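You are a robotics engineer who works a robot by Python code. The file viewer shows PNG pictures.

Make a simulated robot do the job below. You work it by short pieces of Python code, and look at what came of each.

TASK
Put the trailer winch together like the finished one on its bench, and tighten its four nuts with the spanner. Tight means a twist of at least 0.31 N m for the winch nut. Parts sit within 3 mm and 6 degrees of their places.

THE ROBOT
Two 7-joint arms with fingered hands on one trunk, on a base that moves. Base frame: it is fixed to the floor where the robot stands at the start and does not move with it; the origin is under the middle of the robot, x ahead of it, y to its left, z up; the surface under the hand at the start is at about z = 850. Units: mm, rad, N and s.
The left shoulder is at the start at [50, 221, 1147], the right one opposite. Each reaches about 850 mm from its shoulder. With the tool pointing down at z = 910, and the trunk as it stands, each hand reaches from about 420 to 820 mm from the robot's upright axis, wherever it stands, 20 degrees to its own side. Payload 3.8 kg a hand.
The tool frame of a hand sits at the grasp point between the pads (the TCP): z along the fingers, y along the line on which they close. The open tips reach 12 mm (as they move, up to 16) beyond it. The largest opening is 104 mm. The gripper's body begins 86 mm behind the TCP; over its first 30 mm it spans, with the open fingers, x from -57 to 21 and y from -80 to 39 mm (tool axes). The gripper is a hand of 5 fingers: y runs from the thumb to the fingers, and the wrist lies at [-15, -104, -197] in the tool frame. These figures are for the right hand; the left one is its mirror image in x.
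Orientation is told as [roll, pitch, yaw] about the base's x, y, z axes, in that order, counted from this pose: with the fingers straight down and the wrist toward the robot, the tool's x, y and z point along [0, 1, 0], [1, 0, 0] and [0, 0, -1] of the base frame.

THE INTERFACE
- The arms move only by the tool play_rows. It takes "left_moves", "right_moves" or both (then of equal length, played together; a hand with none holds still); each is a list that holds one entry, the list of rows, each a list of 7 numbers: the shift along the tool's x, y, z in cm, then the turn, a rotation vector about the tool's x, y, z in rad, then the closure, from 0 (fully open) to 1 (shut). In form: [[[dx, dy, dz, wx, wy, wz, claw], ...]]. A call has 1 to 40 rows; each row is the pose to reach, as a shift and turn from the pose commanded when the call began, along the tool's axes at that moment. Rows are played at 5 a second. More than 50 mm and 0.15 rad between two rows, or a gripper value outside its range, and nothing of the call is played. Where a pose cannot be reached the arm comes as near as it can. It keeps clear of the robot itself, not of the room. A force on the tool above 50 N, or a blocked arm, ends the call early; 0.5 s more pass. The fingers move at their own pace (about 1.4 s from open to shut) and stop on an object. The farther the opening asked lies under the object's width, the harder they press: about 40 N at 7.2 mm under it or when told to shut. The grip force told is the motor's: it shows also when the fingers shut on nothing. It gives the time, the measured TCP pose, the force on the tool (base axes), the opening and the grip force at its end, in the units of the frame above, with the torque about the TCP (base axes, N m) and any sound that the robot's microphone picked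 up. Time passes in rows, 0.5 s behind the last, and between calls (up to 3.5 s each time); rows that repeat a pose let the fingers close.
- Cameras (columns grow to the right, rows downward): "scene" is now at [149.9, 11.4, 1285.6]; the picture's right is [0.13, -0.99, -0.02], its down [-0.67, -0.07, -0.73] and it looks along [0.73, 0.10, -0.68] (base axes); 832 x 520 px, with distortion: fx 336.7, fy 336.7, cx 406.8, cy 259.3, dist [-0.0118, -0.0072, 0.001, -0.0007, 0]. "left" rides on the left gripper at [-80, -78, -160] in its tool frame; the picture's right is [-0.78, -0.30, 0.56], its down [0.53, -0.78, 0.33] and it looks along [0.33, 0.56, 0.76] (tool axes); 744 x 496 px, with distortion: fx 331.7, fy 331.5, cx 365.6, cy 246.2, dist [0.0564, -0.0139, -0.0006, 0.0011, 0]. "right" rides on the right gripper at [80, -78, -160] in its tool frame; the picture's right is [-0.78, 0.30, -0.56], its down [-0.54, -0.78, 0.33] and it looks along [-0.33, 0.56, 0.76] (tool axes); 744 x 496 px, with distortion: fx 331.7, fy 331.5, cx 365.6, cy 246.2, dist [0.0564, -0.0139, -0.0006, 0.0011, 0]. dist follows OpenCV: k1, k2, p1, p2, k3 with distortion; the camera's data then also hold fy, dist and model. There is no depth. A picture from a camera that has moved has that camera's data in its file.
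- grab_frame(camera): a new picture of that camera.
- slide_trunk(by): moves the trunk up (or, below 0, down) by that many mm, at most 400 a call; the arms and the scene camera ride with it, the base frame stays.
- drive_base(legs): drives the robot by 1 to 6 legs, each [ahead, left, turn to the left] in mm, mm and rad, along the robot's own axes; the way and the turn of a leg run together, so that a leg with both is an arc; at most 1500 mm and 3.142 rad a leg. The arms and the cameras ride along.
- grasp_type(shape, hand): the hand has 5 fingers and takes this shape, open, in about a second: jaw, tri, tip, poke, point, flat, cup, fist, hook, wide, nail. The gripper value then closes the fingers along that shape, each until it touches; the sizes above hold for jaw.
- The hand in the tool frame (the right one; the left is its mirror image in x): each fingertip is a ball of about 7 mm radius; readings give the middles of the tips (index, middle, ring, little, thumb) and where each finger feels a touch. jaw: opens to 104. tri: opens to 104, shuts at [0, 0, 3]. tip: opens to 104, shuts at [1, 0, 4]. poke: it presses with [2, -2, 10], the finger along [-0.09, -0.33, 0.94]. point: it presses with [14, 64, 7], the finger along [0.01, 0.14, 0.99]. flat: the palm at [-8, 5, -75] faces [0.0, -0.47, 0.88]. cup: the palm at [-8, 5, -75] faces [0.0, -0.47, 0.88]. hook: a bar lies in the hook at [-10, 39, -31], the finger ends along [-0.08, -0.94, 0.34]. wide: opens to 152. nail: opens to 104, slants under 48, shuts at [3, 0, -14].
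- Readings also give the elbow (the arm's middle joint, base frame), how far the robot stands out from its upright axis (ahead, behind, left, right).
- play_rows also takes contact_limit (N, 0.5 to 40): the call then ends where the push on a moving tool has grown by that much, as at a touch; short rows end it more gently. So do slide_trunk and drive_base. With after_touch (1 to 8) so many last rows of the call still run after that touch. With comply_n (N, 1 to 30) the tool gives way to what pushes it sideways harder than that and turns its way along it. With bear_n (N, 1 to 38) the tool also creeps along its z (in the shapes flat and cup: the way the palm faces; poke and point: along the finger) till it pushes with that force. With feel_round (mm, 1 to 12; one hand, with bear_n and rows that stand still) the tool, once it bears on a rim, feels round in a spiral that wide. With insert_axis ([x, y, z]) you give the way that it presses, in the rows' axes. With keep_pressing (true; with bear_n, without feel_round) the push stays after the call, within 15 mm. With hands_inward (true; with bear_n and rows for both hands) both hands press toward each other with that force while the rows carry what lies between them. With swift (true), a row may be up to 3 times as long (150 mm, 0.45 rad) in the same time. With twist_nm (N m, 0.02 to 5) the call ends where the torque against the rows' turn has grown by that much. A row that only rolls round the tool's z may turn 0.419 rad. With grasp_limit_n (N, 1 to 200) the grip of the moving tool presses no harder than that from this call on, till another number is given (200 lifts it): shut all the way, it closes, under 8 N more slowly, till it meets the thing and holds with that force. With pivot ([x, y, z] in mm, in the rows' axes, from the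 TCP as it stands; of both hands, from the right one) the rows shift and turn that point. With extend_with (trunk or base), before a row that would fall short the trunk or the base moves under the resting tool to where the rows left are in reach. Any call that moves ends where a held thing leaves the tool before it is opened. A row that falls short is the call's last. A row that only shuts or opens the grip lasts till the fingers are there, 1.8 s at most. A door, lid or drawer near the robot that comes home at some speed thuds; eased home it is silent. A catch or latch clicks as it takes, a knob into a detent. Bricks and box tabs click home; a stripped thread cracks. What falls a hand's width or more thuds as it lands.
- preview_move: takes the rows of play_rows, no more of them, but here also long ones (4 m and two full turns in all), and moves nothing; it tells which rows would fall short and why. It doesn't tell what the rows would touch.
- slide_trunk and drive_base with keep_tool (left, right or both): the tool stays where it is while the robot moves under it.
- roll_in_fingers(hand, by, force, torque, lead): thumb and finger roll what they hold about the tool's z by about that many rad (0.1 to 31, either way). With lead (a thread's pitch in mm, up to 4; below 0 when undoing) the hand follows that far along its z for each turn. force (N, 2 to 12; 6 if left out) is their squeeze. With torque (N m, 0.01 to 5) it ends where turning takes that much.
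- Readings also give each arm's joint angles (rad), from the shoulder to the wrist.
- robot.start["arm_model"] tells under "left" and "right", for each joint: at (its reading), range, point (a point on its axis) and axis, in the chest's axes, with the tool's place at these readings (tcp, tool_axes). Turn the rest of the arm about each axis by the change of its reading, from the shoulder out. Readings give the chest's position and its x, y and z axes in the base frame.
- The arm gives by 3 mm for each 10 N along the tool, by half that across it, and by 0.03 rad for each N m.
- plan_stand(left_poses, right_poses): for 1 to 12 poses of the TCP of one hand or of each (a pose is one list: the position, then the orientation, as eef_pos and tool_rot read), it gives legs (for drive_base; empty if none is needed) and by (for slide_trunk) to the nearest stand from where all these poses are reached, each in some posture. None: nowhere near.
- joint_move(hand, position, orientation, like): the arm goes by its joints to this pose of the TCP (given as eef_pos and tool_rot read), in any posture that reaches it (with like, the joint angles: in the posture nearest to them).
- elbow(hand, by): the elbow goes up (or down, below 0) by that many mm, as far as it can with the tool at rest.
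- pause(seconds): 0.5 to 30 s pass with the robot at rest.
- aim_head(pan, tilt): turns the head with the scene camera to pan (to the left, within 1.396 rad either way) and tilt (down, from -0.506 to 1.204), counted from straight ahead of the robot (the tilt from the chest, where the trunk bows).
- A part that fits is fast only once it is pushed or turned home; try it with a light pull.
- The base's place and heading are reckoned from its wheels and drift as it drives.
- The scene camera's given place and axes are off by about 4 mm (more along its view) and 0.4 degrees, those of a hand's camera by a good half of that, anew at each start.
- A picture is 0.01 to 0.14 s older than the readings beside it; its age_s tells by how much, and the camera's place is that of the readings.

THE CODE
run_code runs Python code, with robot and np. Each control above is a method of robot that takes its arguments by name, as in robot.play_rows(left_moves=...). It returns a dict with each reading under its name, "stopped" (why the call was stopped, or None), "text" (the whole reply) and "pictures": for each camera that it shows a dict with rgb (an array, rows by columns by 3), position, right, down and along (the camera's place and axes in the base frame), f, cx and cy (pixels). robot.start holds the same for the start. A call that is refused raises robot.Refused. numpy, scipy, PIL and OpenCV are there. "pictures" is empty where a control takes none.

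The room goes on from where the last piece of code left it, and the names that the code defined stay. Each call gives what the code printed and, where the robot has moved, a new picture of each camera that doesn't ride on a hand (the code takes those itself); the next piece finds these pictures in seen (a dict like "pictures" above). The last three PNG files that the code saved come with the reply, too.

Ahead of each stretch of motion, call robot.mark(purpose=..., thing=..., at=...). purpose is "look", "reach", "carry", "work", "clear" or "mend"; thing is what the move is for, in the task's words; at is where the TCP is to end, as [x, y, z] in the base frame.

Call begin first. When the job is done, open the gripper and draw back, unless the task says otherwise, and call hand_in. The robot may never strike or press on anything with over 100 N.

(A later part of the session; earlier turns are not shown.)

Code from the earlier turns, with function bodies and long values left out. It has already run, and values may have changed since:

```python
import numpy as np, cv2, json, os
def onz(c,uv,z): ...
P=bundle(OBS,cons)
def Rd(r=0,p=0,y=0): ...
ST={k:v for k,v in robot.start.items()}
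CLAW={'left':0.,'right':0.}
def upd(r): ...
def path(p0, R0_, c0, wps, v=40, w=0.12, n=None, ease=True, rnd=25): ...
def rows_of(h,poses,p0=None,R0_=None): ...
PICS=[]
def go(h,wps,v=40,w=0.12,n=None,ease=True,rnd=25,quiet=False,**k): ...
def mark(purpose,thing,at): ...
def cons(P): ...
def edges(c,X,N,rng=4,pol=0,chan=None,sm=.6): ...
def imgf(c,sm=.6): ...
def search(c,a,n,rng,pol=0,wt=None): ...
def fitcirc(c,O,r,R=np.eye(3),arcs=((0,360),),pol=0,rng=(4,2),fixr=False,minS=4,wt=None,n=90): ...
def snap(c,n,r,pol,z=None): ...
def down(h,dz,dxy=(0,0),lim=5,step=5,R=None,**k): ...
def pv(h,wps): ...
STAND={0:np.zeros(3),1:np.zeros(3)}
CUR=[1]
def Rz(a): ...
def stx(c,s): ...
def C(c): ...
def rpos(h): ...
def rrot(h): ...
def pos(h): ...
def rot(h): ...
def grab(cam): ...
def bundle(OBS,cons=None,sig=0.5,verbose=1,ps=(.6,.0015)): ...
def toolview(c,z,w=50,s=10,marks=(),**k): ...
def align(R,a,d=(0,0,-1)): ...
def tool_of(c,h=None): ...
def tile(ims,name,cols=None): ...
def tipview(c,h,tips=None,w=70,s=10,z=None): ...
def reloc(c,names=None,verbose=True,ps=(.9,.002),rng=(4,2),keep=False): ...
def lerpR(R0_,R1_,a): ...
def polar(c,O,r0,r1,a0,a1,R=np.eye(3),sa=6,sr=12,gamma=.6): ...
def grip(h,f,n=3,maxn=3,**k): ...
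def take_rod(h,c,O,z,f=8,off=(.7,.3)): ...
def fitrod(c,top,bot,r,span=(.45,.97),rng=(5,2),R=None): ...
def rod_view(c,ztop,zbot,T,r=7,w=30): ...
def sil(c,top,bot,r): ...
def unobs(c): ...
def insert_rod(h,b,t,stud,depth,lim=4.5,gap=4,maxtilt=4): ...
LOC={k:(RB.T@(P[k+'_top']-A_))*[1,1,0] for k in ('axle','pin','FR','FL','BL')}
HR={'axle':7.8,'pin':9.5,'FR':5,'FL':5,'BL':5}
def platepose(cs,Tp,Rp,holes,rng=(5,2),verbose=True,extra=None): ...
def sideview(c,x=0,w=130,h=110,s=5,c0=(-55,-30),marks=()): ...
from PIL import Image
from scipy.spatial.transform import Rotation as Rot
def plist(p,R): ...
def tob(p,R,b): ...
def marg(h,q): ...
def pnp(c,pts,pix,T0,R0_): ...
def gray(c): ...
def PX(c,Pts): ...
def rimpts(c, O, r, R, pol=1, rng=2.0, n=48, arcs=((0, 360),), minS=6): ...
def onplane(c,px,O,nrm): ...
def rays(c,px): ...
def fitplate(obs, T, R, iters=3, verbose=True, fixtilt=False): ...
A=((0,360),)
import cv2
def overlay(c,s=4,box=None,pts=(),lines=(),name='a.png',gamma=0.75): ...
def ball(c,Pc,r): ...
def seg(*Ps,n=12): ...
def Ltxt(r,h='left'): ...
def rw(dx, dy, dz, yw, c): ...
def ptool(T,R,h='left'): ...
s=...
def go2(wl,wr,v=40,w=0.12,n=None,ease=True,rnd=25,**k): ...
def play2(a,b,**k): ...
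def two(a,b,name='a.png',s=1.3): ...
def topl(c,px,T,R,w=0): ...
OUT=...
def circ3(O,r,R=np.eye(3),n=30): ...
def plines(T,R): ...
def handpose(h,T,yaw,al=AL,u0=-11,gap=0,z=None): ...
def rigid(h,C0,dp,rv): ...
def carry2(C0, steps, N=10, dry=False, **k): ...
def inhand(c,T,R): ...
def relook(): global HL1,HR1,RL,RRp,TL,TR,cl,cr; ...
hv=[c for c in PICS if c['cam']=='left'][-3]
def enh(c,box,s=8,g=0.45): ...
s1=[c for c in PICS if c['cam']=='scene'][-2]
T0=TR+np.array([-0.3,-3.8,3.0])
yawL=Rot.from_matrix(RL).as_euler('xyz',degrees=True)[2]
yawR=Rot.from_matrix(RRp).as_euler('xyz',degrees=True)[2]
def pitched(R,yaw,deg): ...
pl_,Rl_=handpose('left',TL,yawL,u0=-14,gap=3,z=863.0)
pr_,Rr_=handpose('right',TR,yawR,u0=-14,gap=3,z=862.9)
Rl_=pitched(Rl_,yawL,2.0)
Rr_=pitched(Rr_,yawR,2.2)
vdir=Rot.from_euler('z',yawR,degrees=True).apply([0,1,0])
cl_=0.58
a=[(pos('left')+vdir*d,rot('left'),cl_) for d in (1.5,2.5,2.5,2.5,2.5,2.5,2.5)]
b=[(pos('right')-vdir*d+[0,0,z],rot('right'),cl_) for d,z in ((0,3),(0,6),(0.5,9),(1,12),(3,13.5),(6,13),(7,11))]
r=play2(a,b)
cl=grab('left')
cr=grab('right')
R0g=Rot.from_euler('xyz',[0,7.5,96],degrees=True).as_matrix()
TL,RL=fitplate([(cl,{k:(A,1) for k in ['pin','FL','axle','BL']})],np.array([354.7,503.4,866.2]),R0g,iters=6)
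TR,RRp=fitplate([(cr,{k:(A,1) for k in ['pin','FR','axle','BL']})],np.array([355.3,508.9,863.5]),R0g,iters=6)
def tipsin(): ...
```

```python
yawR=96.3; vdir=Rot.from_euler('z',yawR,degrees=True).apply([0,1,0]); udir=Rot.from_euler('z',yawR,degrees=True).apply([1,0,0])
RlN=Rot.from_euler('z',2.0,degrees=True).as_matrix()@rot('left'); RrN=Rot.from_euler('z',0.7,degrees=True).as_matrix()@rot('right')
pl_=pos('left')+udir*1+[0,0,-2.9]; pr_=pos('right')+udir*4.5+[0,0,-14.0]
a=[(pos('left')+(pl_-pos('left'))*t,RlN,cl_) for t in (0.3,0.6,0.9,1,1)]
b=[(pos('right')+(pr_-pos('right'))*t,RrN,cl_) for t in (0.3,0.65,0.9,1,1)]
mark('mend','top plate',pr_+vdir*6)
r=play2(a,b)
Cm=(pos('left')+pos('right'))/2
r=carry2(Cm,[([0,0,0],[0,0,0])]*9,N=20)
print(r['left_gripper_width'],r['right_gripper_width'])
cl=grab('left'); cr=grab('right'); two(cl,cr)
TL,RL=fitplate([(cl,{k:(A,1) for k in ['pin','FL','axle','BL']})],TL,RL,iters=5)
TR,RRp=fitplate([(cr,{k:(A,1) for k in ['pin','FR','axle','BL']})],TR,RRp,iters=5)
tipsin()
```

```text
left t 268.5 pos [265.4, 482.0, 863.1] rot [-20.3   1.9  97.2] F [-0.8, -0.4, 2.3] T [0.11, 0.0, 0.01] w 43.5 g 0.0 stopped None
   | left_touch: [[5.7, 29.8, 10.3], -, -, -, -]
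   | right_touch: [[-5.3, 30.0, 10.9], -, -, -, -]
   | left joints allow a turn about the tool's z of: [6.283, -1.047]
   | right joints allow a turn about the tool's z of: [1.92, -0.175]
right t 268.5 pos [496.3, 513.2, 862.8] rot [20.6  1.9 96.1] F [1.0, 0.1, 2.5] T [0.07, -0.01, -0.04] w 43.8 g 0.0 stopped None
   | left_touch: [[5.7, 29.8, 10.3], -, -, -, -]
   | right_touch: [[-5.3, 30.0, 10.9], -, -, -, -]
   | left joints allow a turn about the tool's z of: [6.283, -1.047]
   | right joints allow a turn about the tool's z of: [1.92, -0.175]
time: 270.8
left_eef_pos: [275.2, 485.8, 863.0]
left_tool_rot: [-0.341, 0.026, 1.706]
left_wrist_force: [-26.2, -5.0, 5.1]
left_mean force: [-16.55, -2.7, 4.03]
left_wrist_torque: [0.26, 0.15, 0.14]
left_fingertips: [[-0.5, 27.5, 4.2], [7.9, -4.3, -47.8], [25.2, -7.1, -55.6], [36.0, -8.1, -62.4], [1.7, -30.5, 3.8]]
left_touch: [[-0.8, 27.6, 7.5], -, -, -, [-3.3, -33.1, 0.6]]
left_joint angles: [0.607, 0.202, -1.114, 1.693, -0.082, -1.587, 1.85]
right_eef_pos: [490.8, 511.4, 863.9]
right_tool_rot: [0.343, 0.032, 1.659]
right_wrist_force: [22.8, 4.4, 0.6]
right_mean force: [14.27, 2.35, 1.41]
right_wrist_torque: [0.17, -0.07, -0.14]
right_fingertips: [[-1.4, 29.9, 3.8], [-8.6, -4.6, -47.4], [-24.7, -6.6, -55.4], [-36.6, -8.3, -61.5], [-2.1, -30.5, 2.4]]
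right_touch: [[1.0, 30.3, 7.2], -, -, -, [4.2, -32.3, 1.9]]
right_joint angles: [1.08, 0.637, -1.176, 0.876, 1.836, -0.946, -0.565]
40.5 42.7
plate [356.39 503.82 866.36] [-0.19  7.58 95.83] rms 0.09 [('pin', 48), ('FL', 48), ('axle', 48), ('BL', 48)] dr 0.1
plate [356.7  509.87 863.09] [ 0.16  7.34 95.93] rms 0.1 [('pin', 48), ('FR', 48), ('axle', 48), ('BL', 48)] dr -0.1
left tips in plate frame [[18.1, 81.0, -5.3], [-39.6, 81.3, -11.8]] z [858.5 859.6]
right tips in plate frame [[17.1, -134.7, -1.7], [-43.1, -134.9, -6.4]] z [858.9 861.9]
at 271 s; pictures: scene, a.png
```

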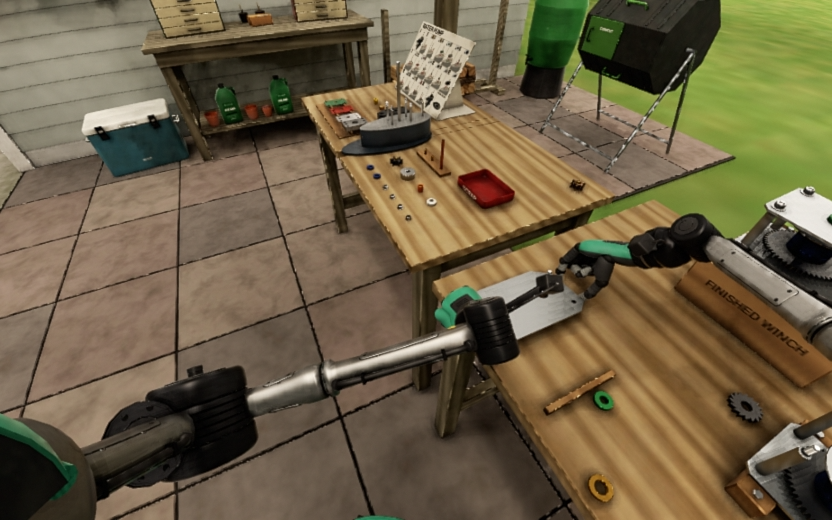

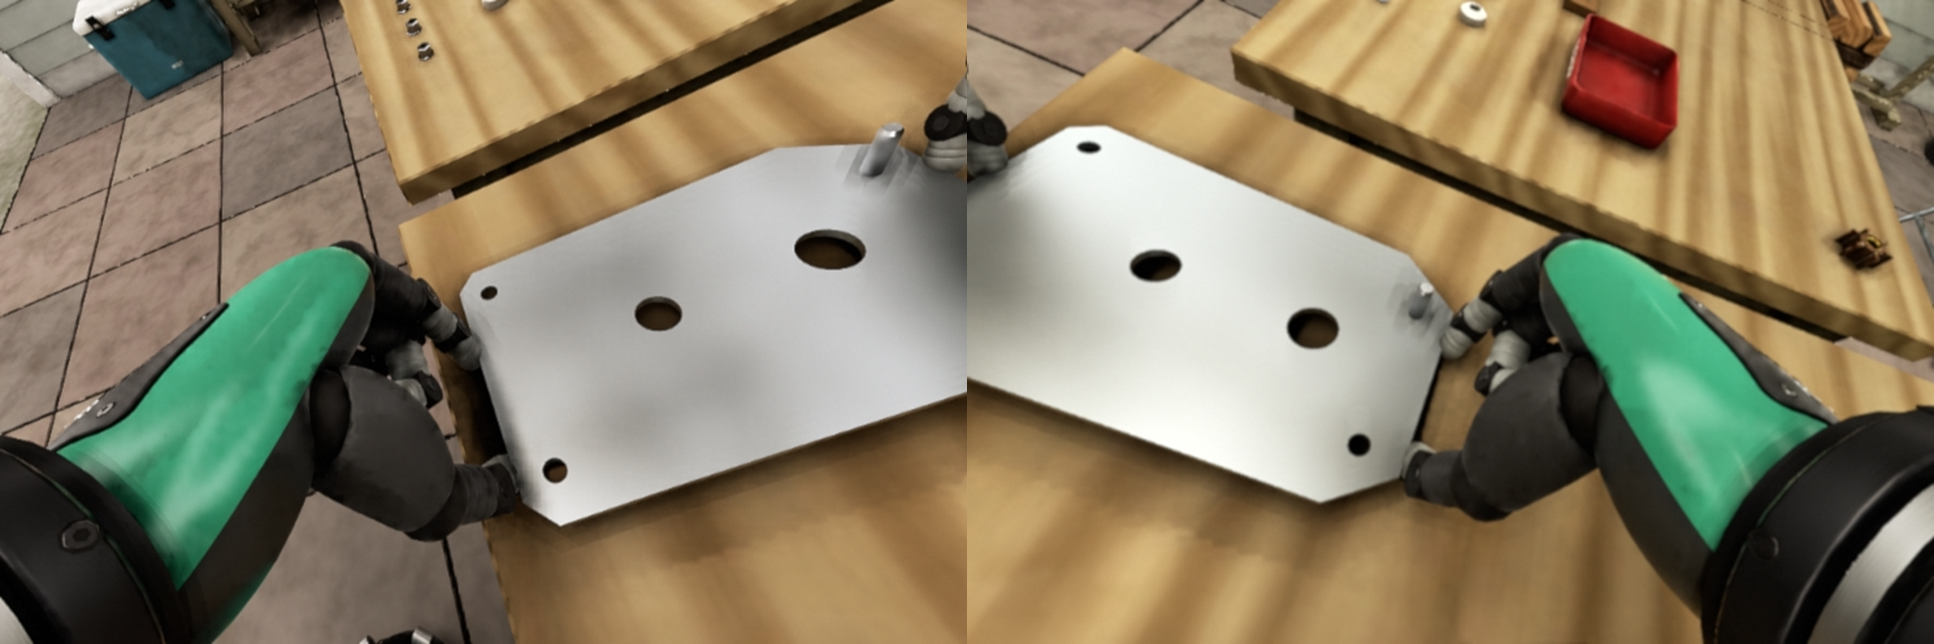

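```python
HL0=inhand(cl,TL,RL); HR0=inhand(cr,TR,RRp); HL1,HR1=HL0,HR0
def both(C0,steps,**k):
    a=[(*rigid('left',C0,np.array(dp,float),np.array(rv,float)),CLAW['left']) for dp,rv in steps]; b=[(*rigid('right',C0,np.array(dp,float),np.array(rv,float)),CLAW['right']) for dp,rv in steps]
    r=robot.play_rows(left_moves=[rows_of('left',a)],right_moves=[rows_of('right',b)],**k); upd(r)
    print('\n'.join(l for l in r['text'].split('\n') if not any(s in l for s in ('elbow','shape','chest','head','stands','trunk','allow','joint'))))
    return r
Cm=(pos('left')+pos('right'))/2
mark('carry','top plate',pos('right')+[0,0,14])
r=both(Cm,[([0,0,z],[0,0,0]) for z in (1.5,4,7,11,14,14,14)])
relook(); two(cl,cr); tipsin()
```

```text
time: 272.7
left_eef_pos: [273.4, 486.7, 871.0]
left_tool_rot: [-0.338, 0.037, 1.697]
left_wrist_force: [-23.8, -4.1, -4.2]
left_mean force: [-23.06, -3.5, -4.14]
left_wrist_torque: [0.05, 0.03, -0.18]
left_gripper_width: 43.1
left_gripper_force: 0.1
left_fingertips: [[-0.4, 29.9, 4.3], [7.9, -4.3, -47.8], [25.2, -7.1, -55.6], [36.0, -8.1, -62.4], [1.1, -30.0, 2.9]]
left_touch: [[-4.2, 28.8, 5.7], -, -, -, [-3.8, -32.9, 0.4]]
right_eef_pos: [494.2, 509.1, 875.0]
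right_tool_rot: [0.342, 0.043, 1.663]
right_wrist_force: [24.1, 4.3, -4.1]
right_mean force: [23.38, 3.56, -3.96]
right_wrist_torque: [-0.11, -0.07, -0.05]
right_gripper_width: 44.1
right_gripper_force: 0.1
right_fingertips: [[-0.4, 28.6, 4.4], [-8.6, -4.6, -47.4], [-24.7, -6.6, -55.4], [-36.6, -8.3, -61.5], [0.3, -29.8, 2.9]]
right_touch: [[4.7, 29.9, 7.0], -, -, -, [5.8, -33.7, 0.4]]
plate [358.25 503.33 874.83] [-1.15  9.04 95.05] rms 0.12 [('pin', 48), ('FL', 48), ('axle', 48), ('BL', 48)] dr 0.08
plate [357.09 506.53 872.5 ] [-0.83  9.01 95.19] rms 0.15 [('pin', 48), ('FR', 48), ('axle', 48), ('BL', 48)] dr -0.11
left contacts moved (tool) [[-3.0, -1.0, 2.1], [-3.0, -1.0, 1.3]] bottom corner [[-5.8, 23.5, 5.4], [-6.1, -28.1, -1.1]]
right contacts moved (tool) [[2.7, -2.2, 0.6], [3.8, -2.1, 0.0]] bottom corner [[5.5, 25.3, 8.2], [7.5, -26.4, 2.6]]
left tips in plate frame [[21.3, 84.7, -3.9], [-38.3, 84.5, -10.3]] z [866. 869.]
right tips in plate frame [[18.1, -136.3, -2.1], [-40.1, -136.2, -7.2]] z [869.5 873.7]
at 273 s; pictures: scene, a.png
```

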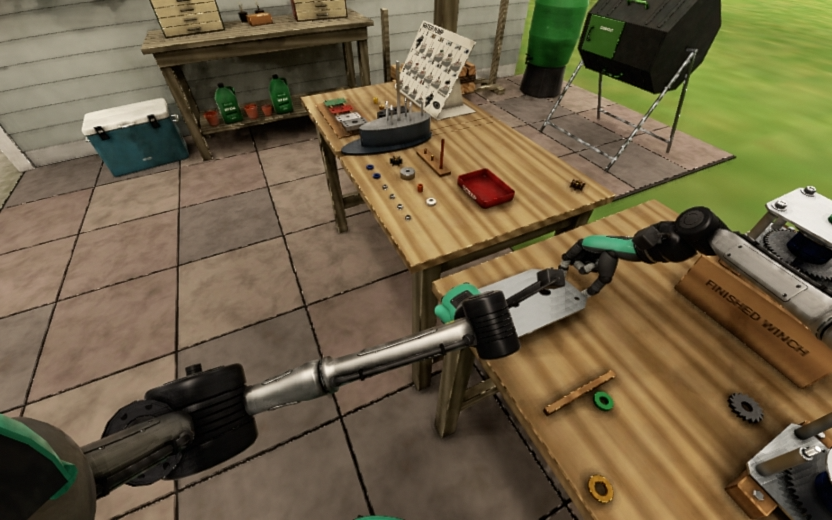

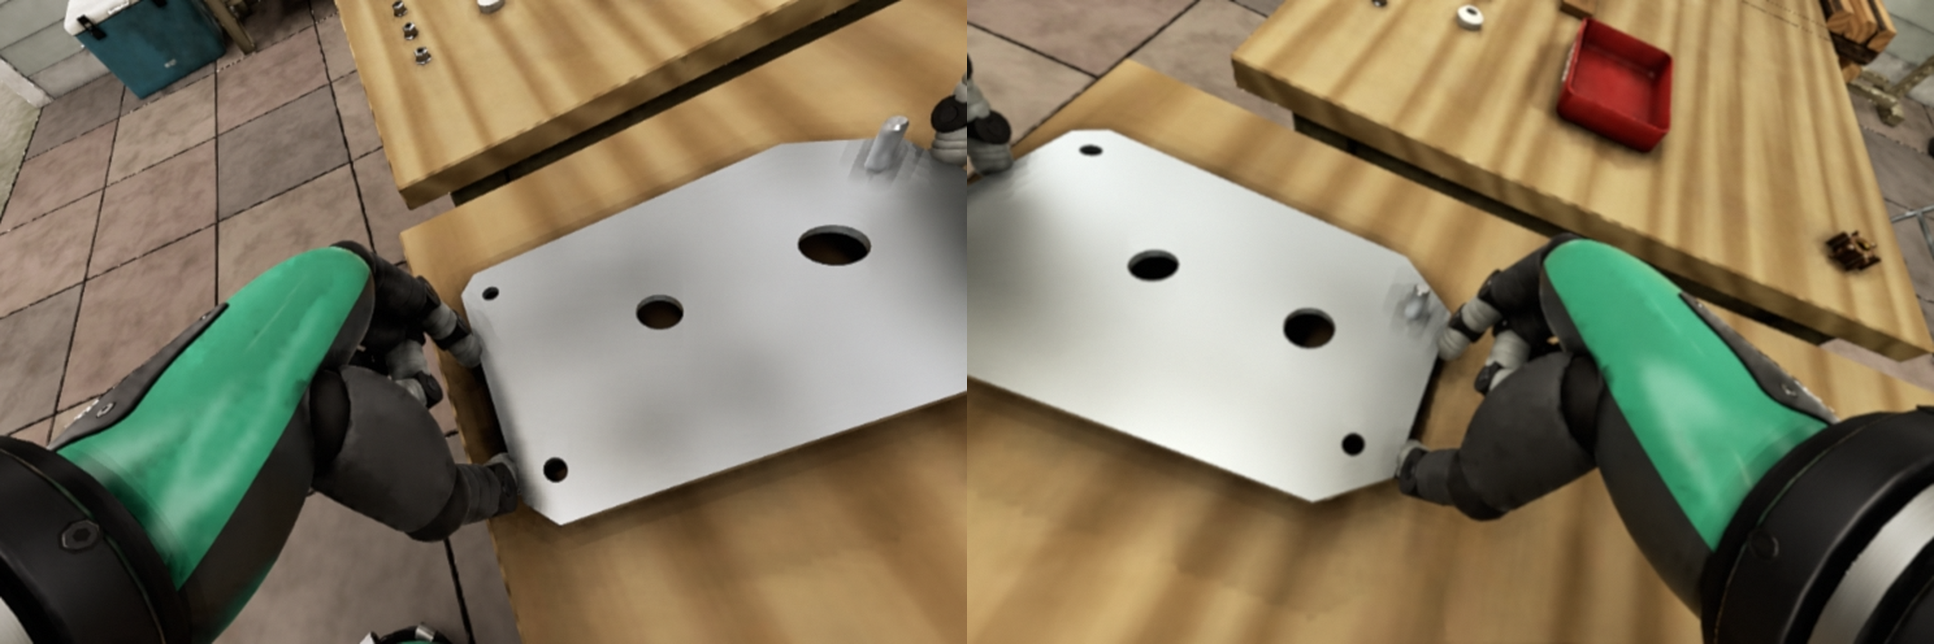

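```python
def camframe(c):
    cc=C(c); return np.array(cc['position']),np.array([cc['right'],cc['down'],cc['along']]).T
def incam(c,T,R):
    o,M=camframe(c); return M.T@(T-o),M.T@R
KL=incam(cl,TL,RL); KR=incam(cr,TR,RRp); KL0,KR0=KL,KR
HOL={'left':['pin','FL','axle','BL'],'right':['pin','FR','axle','BL']}
def relook(verbose=True):
    global cl,cr,TL,RL,TR,RRp,KL,KR
    cl=grab('left'); cr=grab('right')
    o,M=camframe(cl); TL,RL=fitplate([(cl,{k:(A,1) for k in HOL['left']})],o+M@KL[0],M@KL[1],iters=5,verbose=verbose)
    o,M=camframe(cr); TR,RRp=fitplate([(cr,{k:(A,1) for k in HOL['right']})],o+M@KR[0],M@KR[1],iters=5,verbose=verbose)
    KL=incam(cl,TL,RL); KR=incam(cr,TR,RRp)
    for h,K0,K1,v in (('left',KL0,KL,79),('right',KR0,KR,-129.5)):
        print(h,'slip in plate axes (index, thumb)',[(K0[1].T@((K1[0]+K1[1]@np.array([u,v,-4]))-(K0[0]+K0[1]@np.array([u,v,-4])))).round(2).tolist() for u in (18,-40)])
r=robot.pause(seconds=2); upd(r)
print('\n'.join(l for l in r['text'].split('\n') if any(s in l for s in ('time','mean','touch','width','finger'))))
relook()
```

```text
time: 274.7
left_mean force: [-23.34, -3.73, -4.19]
left_gripper_width: 40.6
left_fingertips: [[0.9, 26.3, 4.0], [7.9, -4.3, -47.8], [25.2, -7.1, -55.6], [36.0, -8.1, -62.4], [-3.8, -26.1, 2.6]]
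left_touch: [[-1.8, 29.6, 9.2], -, -, -, [-5.5, -32.1, 2.8]]
right_mean force: [23.39, 3.52, -3.81]
right_gripper_width: 42.7
right_fingertips: [[1.0, 26.6, 3.4], [-8.6, -4.6, -47.4], [-24.7, -6.6, -55.4], [-36.6, -8.3, -61.5], [-0.6, -31.9, 2.5]]
right_touch: [[4.6, 28.9, 6.6], -, -, -, [5.1, -34.7, 0.2]]
plate [357.97 496.83 871.94] [-1.99  8.16 96.72] rms 0.12 [('pin', 48), ('FL', 48), ('axle', 48), ('BL', 48)] dr 0.07
plate [359.21 501.65 870.28] [-1.73  8.17 96.87] rms 0.14 [('pin', 48), ('FR', 48), ('axle', 48), ('BL', 48)] dr -0.11
left slip in plate axes (index, thumb) [[-8.31, 1.17, -3.74], [-8.28, -0.41, -4.67]]
right slip in plate axes (index, thumb) [[-1.07, -0.48, -0.3], [-1.05, -1.94, -1.06]]
at 275 s; pictures: scene
```

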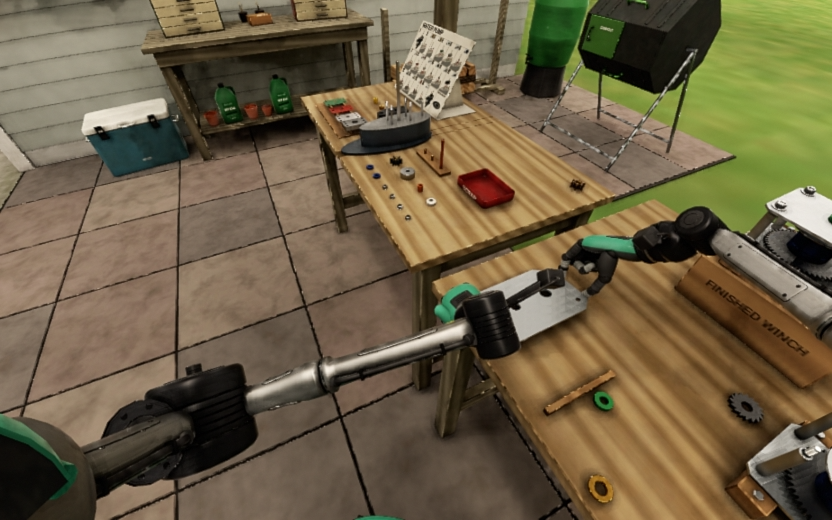

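```python
relook()
u97=Rot.from_euler('z',97.25,degrees=True).apply([1,0,0]); v97=Rot.from_euler('z',97.25,degrees=True).apply([0,1,0])
# batten centre line (left hand's frame), from the view through the FL hole
Bc=np.array([354.75,503.3,865.4])+Rot.from_euler('z',95.25,degrees=True).apply([-47.3,65,0])-5*u97
com=TL+RL@np.array([0.3,-22,-2]); du=(Bc-com)@u97
print('du',du,'com',com)
held=com[2]>866
if held:
    e=Rot.from_matrix(RL).as_euler('xyz',degrees=True)
    rv=-v97*np.radians(e[1]-0.5)+u97*np.radians(-e[0]*0.7)
    zt=867.4-com[2]
    steps=[(u97*du*t+[0,0,z],rv*s) for t,z,s in ((0.1,2,0.25),(0.35,3.5,0.6),(0.65,3.5,0.9),(0.9,3,1),(1,1.5,1),(1,zt-1,1),(1,zt-3,1))]
    mark('mend','top plate',pos('right')+steps[-1][0])
    r=both(com,steps)
    relook(); tipsin()
two(cl,cr)
```

```text
plate [357.97 496.83 871.94] [-2.    8.17 96.72] rms 0.12 [('pin', 48), ('FL', 48), ('axle', 48), ('BL', 48)] dr 0.07
plate [359.21 501.65 870.28] [-1.73  8.17 96.87] rms 0.14 [('pin', 48), ('FR', 48), ('axle', 48), ('BL', 48)] dr -0.11
left slip in plate axes (index, thumb) [[-8.31, 1.17, -3.74], [-8.28, -0.41, -4.67]]
right slip in plate axes (index, thumb) [[-1.07, -0.47, -0.31], [-1.04, -1.94, -1.07]]
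du -43.09115651714296 com [379.86 499.53 870.68]
time: 276.6
left_eef_pos: [280.2, 444.4, 873.1]
left_tool_rot: [-0.317, -0.105, 1.714]
left_wrist_force: [-23.4, 0.3, 5.1]
left_wrist_torque: [0.09, 0.15, 0.41]
left_gripper_width: 44.1
left_gripper_force: 0.0
left_fingertips: [[-0.2, 30.2, 4.9], [7.9, -4.3, -47.8], [25.2, -7.1, -55.6], [36.0, -8.1, -62.4], [-2.6, -29.1, 3.3]]
left_touch: [[-1.8, 32.4, 12.3], -, -, -, [-5.3, -33.6, 2.9]]
right_eef_pos: [498.4, 467.4, 866.4]
right_tool_rot: [0.37, -0.092, 1.664]
right_wrist_force: [21.4, -0.3, -0.6]
right_wrist_torque: [-0.03, -0.04, 0.05]
right_gripper_width: 44.6
right_gripper_force: 0.0
right_fingertips: [[0.4, 28.6, 3.6], [-8.6, -4.6, -47.4], [-24.7, -6.6, -55.4], [-36.6, -8.3, -61.5], [0.4, -28.9, 3.3]]
right_touch: [[4.2, 29.3, 6.1], -, -, -, [4.6, -32.3, -0.7]]
plate [364.62 453.13 871.34] [-0.29  1.32 96.97] rms 0.12 [('pin', 48), ('FL', 48), ('axle', 48), ('BL', 48)] dr 0.07
plate [364.02 459.02 867.85] [-0.    1.19 97.28] rms 0.09 [('pin', 48), ('FR', 48), ('axle', 48), ('BL', 48)] dr -0.09
left slip in plate axes (index, thumb) [[-9.7, 0.92, -5.41], [-9.7, 0.16, -5.11]]
right slip in plate axes (index, thumb) [[-1.07, -0.73, -0.0], [-1.04, -2.46, -0.05]]
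left tips in plate frame [[31.5, 83.1, 1.5], [-27.5, 80.1, -3.8]] z [871.7 867.7]
right tips in plate frame [[19.4, -134.3, -1.6], [-37.7, -132.5, -7.8]] z [865.8 860.8]
at 277 s; pictures: scene, a.png
```

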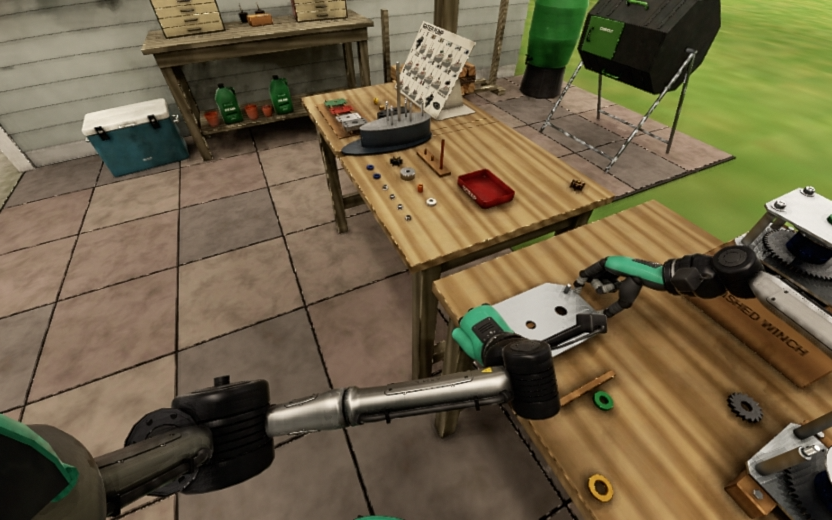

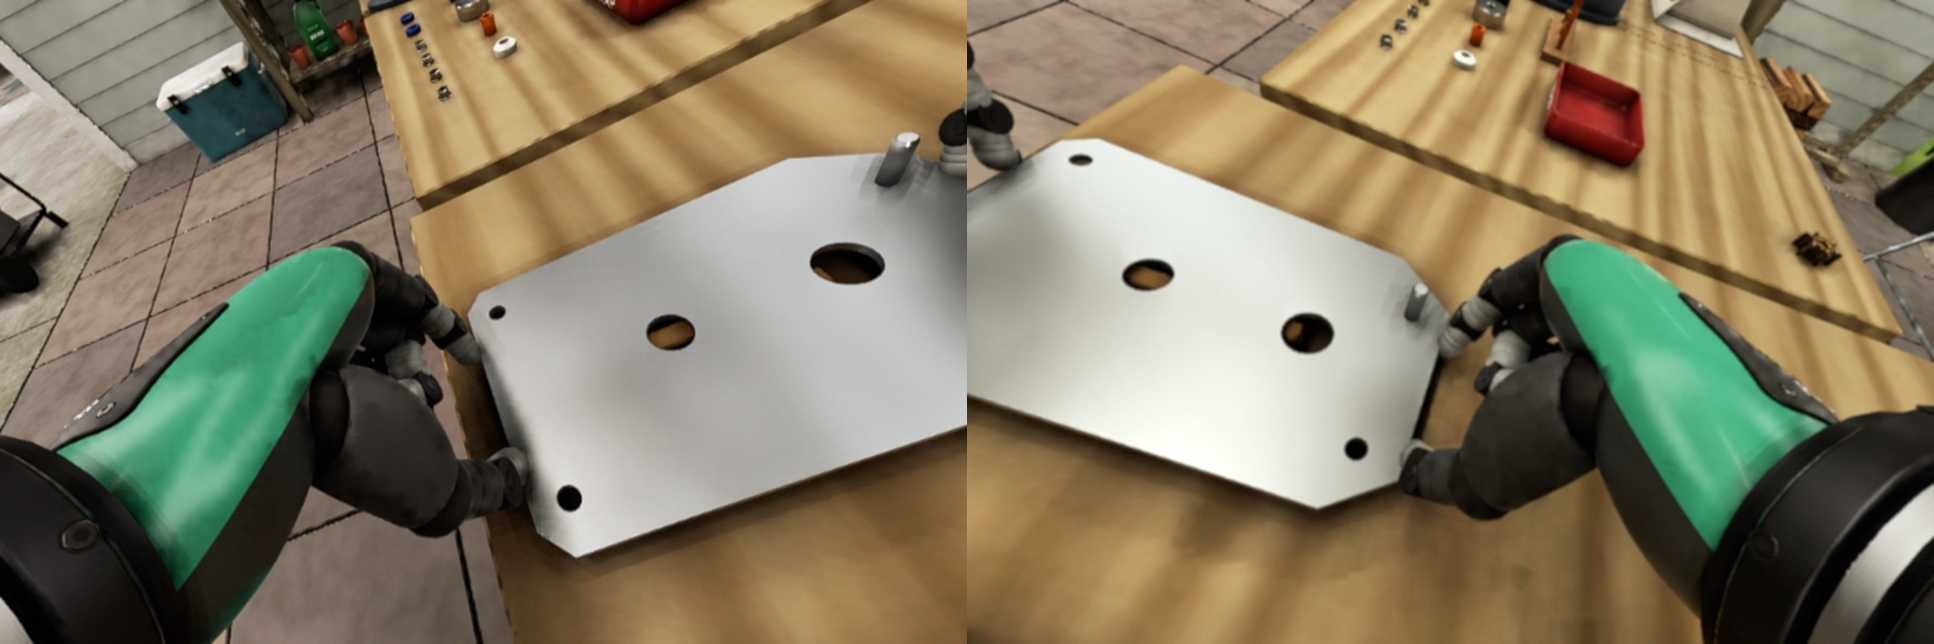

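```python
pL0,RL0=pos('left'),rot('left'); pR0,RR0=pos('right'),rot('right')
com=TL+RL@np.array([0.3,-22,0])
Rw=Rd(0,0,97.2)
pW=com-u97*1.5+v97*(-4); pW[2]=935
pRb=np.array([547,370,1100.]); RRb=Rd(0,0,60)
rel_=[2,4.5,8,14]
a=[(pL0+v97*d+[0,0,z],RL0,cl_) for d,z in zip(rel_,(0.5,1,2,6))]
b=[(pR0-v97*d+[0,0,z],RR0,cl_) for d,z in zip(rel_,(0,0,1,6))]
a+=path(a[-1][0],RL0,cl_,[(a[-1][0]+v97*2+[0,0,45],RL0,cl_),(pW,Rw,0.2)],n=10)
b+=path(b[-1][0],RR0,cl_,[(b[-1][0]-v97*12+[0,0,70],RR0,cl_),(pRb,RRb,cl_)],n=10)
print(play2(a,b,dry=True).split('\n')[0])
mark('mend','top plate',pW)
r=play2(a,b)
r=robot.grasp_type(shape='wide',hand='left'); upd(r); CLAW['left']=0
cl=grab('left')
TL,RL=fitplate([(cl,{k:(A,1) for k in ['pin','FR','FL']})],TL,Rot.from_euler('z',97,degrees=True).as_matrix(),iters=6)
overlay(cl,2,None,[],plines(TL,RL),'a.png',gamma=1)
```

```text
every row is in reach
left t 279.9 pos [396.3, 453.0, 936.3] rot [-0.8  0.2 96.2] F [0.4, 0.6, 0.8] T [0.0, 0.04, -0.01] w 85.8 g 0.1 stopped None
   | left joints allow a turn about the tool's z of: [2.618, 0.0]
   | right joints allow a turn about the tool's z of: [2.793, -3.142]
right t 279.9 pos [539.5, 373.8, 1098.3] rot [ 0.9  0.1 60.8] F [0.6, 0.1, -0.2] T [-0.03, -0.04, 0.03] w 41.7 g 0.0 stopped None
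   | left joints allow a turn about the tool's z of: [2.618, 0.0]
   | right joints allow a turn about the tool's z of: [2.793, -3.142]
plate [361.03 452.18 871.29] [ 0.34 -0.24 98.2 ] rms 0.07 [('pin', 48), ('FR', 48), ('FL', 27)] dr 0.07
at 281 s; pictures: scene, a.png
```

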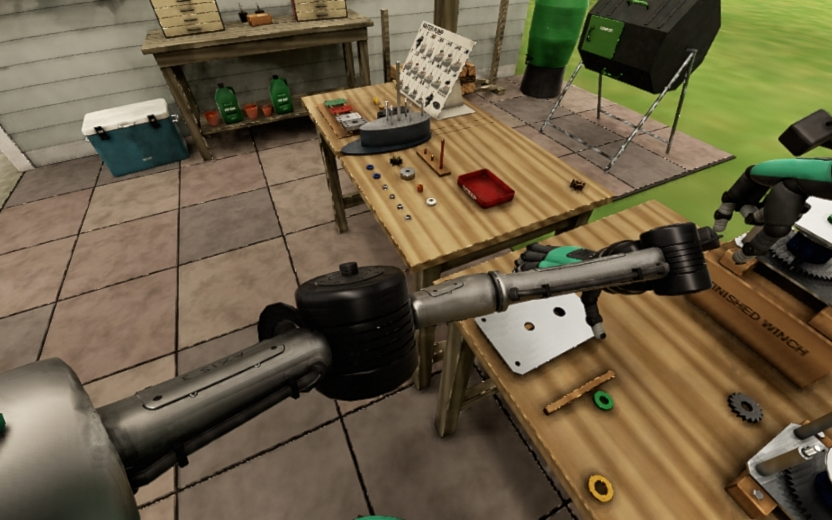

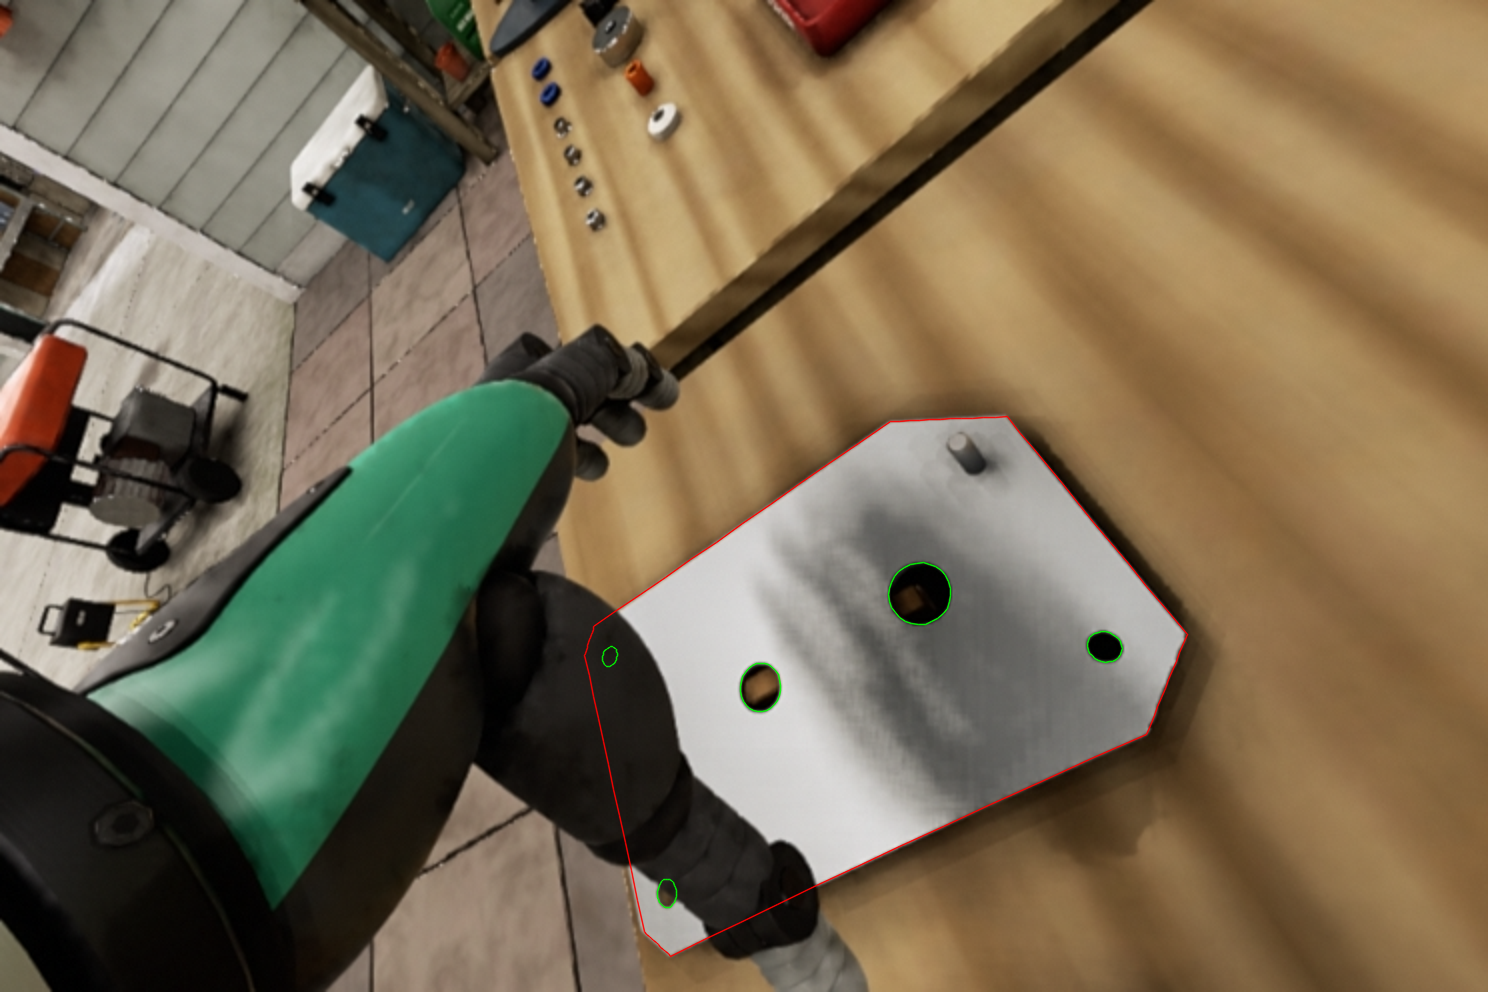

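```python
Pp=OUT[:,:2]; x,y=Pp[:,0],Pp[:,1]; cr_=x[:-1]*y[1:]-x[1:]*y[:-1]; Ar=cr_.sum()/2
cx=((x[:-1]+x[1:])*cr_).sum()/(6*Ar); cy=((y[:-1]+y[1:])*cr_).sum()/(6*Ar); Ar=abs(Ar)
M_=[(Ar*4,cx,cy)]+[(-np.pi*HR[k]**2*4,*LOC[k][:2]) for k in LOC]+[(np.pi*16*19,31,-112)]
M_=np.array(M_); CM=np.array([(M_[:,0]*M_[:,1]).sum(),(M_[:,0]*M_[:,2]).sum(),0])/M_[:,0].sum(); print(CM,M_[:,0].sum()*7.85e-6*9.81)
TL,RL=fitplate([(cl,{k:(A,1) for k in ['pin','FR','axle']})],TL,RL,iters=4)
yw=Rot.from_matrix(RL).as_euler('xyz',degrees=True)[2]
Rw=Rd(0,0,yw); com=TL+RL@CM
pW=com-Rw@np.array([5,0.5-CM[0]*0,0]); pW[2]=TL[2]-12.4
print(pW,ST['left_joint angles'],pv('left',[(pW,Rw)]))
mark('reach','top plate',pW)
r=go('left',[(pW+[0,0,25],Rw,0),(pW,Rw,0)],v=22)
cl=grab('left')
TL,RL=fitplate([(cl,{k:(A,1) for k in ['pin','FR','FL']})],TL,RL,iters=6); ptool(TL,RL)
overlay(cl,2,None,[],plines(TL,RL),'a.png',gamma=1)
```

```text
[ -0.13 -23.79   0.  ] 8.101868875724001
plate [361.14 452.04 871.63] [ 0.04  0.84 98.11] rms 0.07 [('pin', 48), ('FR', 48), ('axle', 48)] dr 0.04
[389.74 455.48 859.23] [1.134, -0.377, -1.293, 0.894, 0.3, -1.744, 1.752] left hand would fall short: row 1 (row 1: the arm would meet the robot's body; short by 23.0 mm and 0.017 rad; the last pose is in reach with the trunk moved by -100.0 mm; with extend_with the robot looks for a place from which the rows are in reach)
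left t 282.6 pos [390.0, 455.6, 881.7] rot [-0.2  0.1 98. ] F [-0.2, -0.4, 0.0] T [-0.03, 0.0, -0.03] w 151.9 g 0.1 stopped None
   | left hand out of reach, approached as far as the arm can: row 4 (row 4: the arm would meet the robot's body; short by 7.0 mm and 0.0 rad)
   | left joints allow a turn about the tool's z of: [2.618, 0.0]
plate [359.65 452.63 870.09] [-0.72  1.08 98.08] rms 0.12 [('pin', 48), ('FR', 48), ('FL', 48)] dr 0.08
(66.5, 0) [350.3 518.5 868.8] tool [31.3 68.4 12.6]
(66.5, -40) [389.9 524.1 869.3] tool [-8.7 68.5 12.3]
(-66.5, -22) [390.8 389.9 871.6] tool [  9.  -64.5  10.2]
(0, -22) [381.4 455.7 870.4] tool [ 9.1  2.  11.3]
rel [-0.55  0.97  0.13]
at 283 s; pictures: scene, a.png
```

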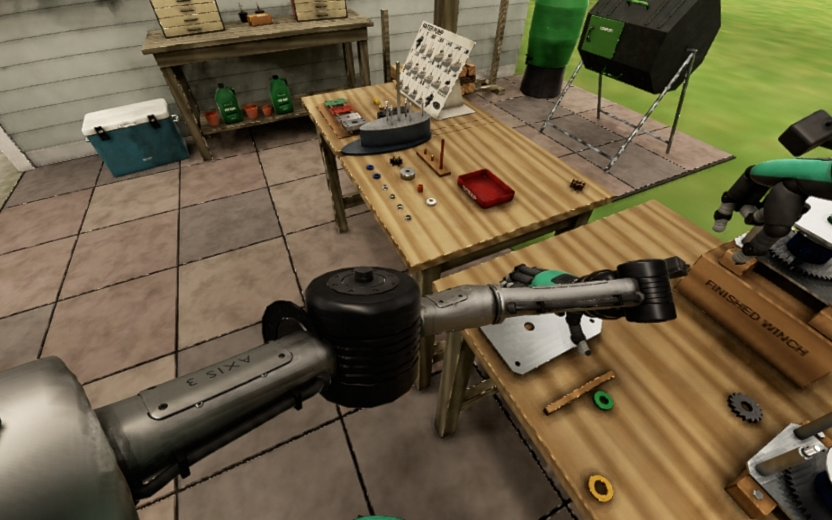

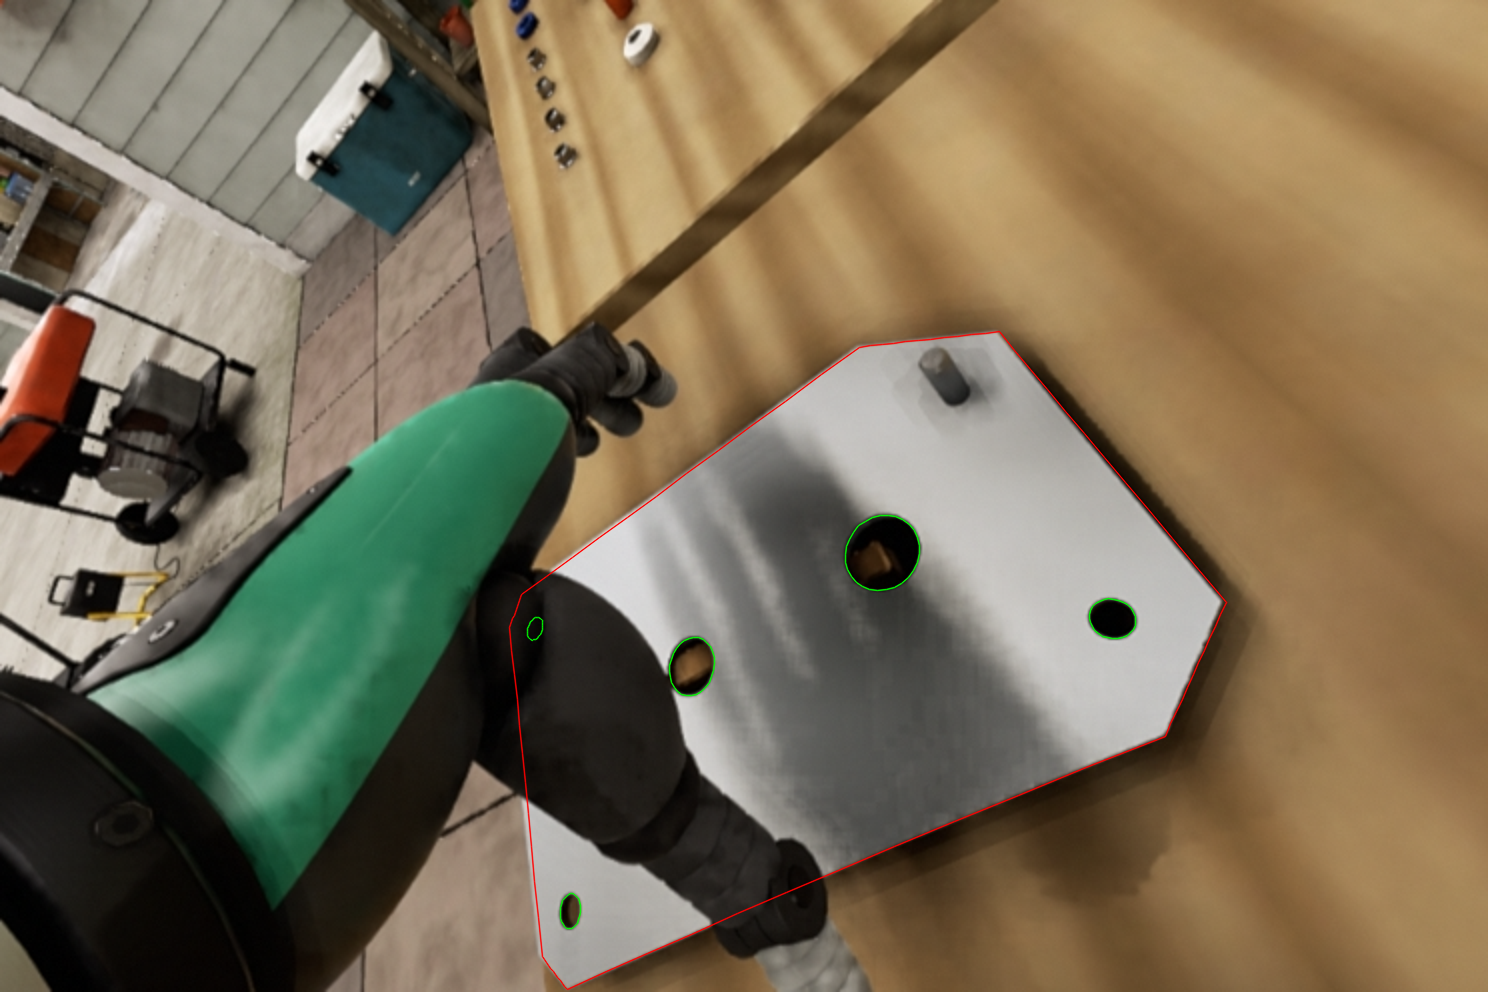

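```python
mark('mend','top plate',pos('left'))
r=robot.drive_base(legs=[[-63.5,-86.7,-1.049]],keep_tool='left'); upd(r); print(r['text'])
```

```text
time: 291.4
left_eef_pos: [390.3, 455.7, 881.3]
left_tool_rot: [-0.005, 0.002, 1.708]
left_wrist_force: [-0.7, -0.1, 0.5]
left_wrist_torque: [0.0, 0.04, -0.03]
left_gripper_width: 151.9
left_gripper_force: 0.0
left_shape: wide
left_fingertips: [[-5.7, 83.5, -15.4], [10.8, 82.6, -14.2], [28.1, 83.6, -17.0], [44.9, 77.1, -36.8], [0.2, -83.6, -15.2]]
left_joint angles: [0.85, 1.271, -1.187, 1.831, 0.782, -1.714, 2.307]
left_elbow: [108.7, 491.7, 1180.8]
right_eef_pos: [496.1, -326.7, 1099.4]
right_tool_rot: [0.014, 0.005, 0.007]
right_wrist_force: [0.1, -0.8, -0.5]
right_wrist_torque: [-0.02, 0.0, 0.01]
right_gripper_width: 41.7
right_gripper_force: 0.1
right_shape: tip
right_fingertips: [[0.4, 28.6, 3.6], [-8.8, -4.1, -47.1], [-25.2, -7.1, -54.7], [-36.7, -7.7, -61.5], [-0.2, -30.1, 4.7]]
right_joint angles: [1.311, 1.354, -1.1, 1.963, 1.225, -1.213, 0.621]
right_elbow: [111.4, -499.9, 1237.4]
trunk travel left (down, up): [-324.0, 133.0]
robot x, y, heading: [-4.5, -0.1, 0.0]
stands out: [550.0, 319.0, 561.0, 570.0]
chest position: [-18.7, 0.7, 1252.9]
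chest axes: [[0.9989, -0.0003, -0.0475], [0.0003, 1.0, 0.0], [0.0475, 0.0, 0.9989]]
head pan, tilt: [0.199, 0.75]
at 291 s; pictures: scene
```

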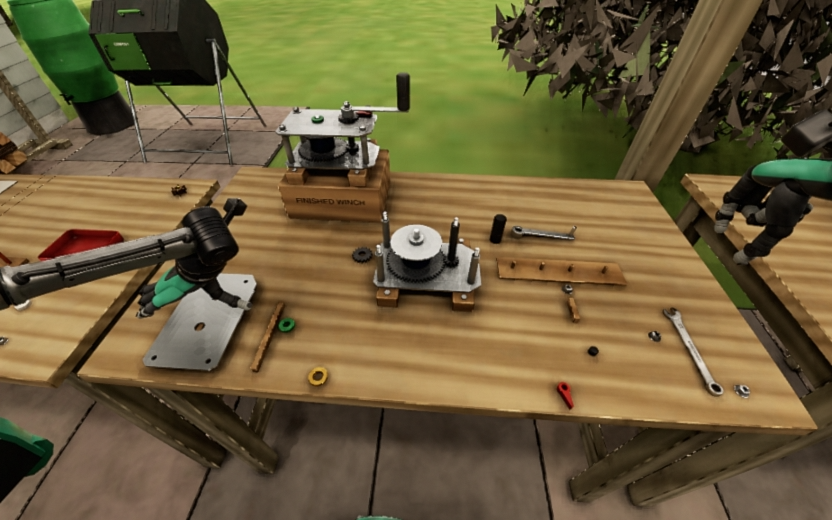

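```python
STAND[4]=np.array(STAND[2]).copy(); CUR[0]=4
cs=grab('scene'); old=[c for c in PICS if c['cam']=='scene' and c['stand']==2][-1]
def track(c0,c1,Pts,hw=9):
    out=[]
    for Pw in Pts:
        p0=PX(c0,Pw)[0]; p1=PX(c1,Pw)[0]
        t=cv2.getRectSubPix(gray(c0).astype(np.float32),(2*hw+1,2*hw+1),tuple(map(float,p0)))
        w=cv2.getRectSubPix(gray(c1).astype(np.float32),(2*hw+17,2*hw+17),tuple(map(float,p1)))
        t=cv2.resize(t,None,fx=6,fy=6,interpolation=cv2.INTER_CUBIC); w=cv2.resize(w,None,fx=6,fy=6,interpolation=cv2.INTER_CUBIC)
        m=cv2.matchTemplate(w,t,cv2.TM_CCOEFF_NORMED); _,mx,_,loc=cv2.minMaxLoc(m)
        q=p1+(np.array(loc)/6-8); out.append((onz(c1,q,Pw[2])-Pw,mx))
    return out
Pts=[np.array(p,float) for p in [P['axle_top'],(607,226,859),(401,309,858),(320.5,215,853),(379,-181,861),(458.3,-238.4,857),(515,-357.8,855),(430,-469,855),(746,-113,868),(423.6,-423.5,855)]]
tk=track(old,cs,Pts)
for p,(d,m) in zip(Pts,tk): print(p[:2],d[:2].round(1),round(m,2))
Am=np.vstack([[[1,0,-p[1]],[0,1,p[0]]] for p in Pts]); bm=np.concatenate([d[:2] for d,m in tk]); s=np.linalg.lstsq(Am,bm,rcond=None)[0]; print('drift',s)
cl=grab('left')
TL,RL=fitplate([(cl,{k:(A,1) for k in ['pin','FR','FL']})],TL,RL,iters=6); ptool(TL,RL)
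overlay(cl,2,None,[],plines(TL,RL),'a.png',gamma=1)
```

```text
Traceback (most recent call last):
  File "code135", line 3, in <module>
    cs=grab('scene'); old=[c for c in PICS if c['cam']=='scene' and c['stand']==2][-1]
                                                                    ~^^^^^^^^^
KeyError: 'stand'
at 291 s; pictures: none, as the robot has not moved
```

```python
old=[c for c in PICS if c['cam']=='scene' and c.get('stand')==2][-1]
def track(c0,c1,Pts,hw=9):
    out=[]
    for Pw in Pts:
        p0=PX(c0,Pw)[0]; p1=PX(c1,Pw)[0]
        t=cv2.getRectSubPix(gray(c0).astype(np.float32),(2*hw+1,2*hw+1),tuple(map(float,p0)))
        w=cv2.getRectSubPix(gray(c1).astype(np.float32),(2*hw+17,2*hw+17),tuple(map(float,p1)))
        t=cv2.resize(t,None,fx=6,fy=6,interpolation=cv2.INTER_CUBIC); w=cv2.resize(w,None,fx=6,fy=6,interpolation=cv2.INTER_CUBIC)
        m=cv2.matchTemplate(w,t,cv2.TM_CCOEFF_NORMED); _,mx,_,lc=cv2.minMaxLoc(m)
        q=p1+(np.array(lc)/6-8); out.append((onz(c1,q,Pw[2])-Pw,mx))
    return out
Pts=[np.array(p,float) for p in [P['axle_top'],(607,226,859),(401,309,858),(320.5,215,853),(379,-181,861),(458.3,-238.4,857),(515,-357.8,855),(430,-469,855),(746,-113,868),(423.6,-423.5,855)]]
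tk=track(old,cs,Pts)
for p,(d,m) in zip(Pts,tk): print(p[:2],d[:2].round(1),round(m,2))
Am=np.vstack([[[1,0,-p[1]],[0,1,p[0]]] for p in Pts]); bm=np.concatenate([d[:2] for d,m in tk]); s=np.linalg.lstsq(Am,bm,rcond=None)[0]; print('drift',s,s[2]*57.3)
cl=grab('left')
TL,RL=fitplate([(cl,{k:(A,1) for k in ['pin','FR','FL']})],TL,RL,iters=6); ptool(TL,RL)
overlay(cl,2,None,[],plines(TL,RL),'a.png',gamma=1)
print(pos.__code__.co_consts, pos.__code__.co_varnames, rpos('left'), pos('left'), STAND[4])
```

```text
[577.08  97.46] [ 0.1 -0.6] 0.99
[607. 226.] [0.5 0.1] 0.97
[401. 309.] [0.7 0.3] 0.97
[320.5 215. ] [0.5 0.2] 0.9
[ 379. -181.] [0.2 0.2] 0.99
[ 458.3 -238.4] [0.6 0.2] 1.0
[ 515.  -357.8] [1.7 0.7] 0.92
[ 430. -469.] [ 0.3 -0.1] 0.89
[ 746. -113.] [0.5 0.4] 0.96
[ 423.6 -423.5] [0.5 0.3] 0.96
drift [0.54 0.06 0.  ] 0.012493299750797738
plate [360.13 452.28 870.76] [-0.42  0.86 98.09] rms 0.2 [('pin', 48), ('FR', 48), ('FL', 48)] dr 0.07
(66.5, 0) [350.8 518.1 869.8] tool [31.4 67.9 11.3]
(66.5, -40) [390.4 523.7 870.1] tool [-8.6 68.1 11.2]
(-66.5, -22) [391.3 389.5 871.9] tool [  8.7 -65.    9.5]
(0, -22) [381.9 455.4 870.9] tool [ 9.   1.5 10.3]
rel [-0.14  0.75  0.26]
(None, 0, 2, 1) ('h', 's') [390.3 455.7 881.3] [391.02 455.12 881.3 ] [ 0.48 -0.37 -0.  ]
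at 291 s; pictures: a.png
```

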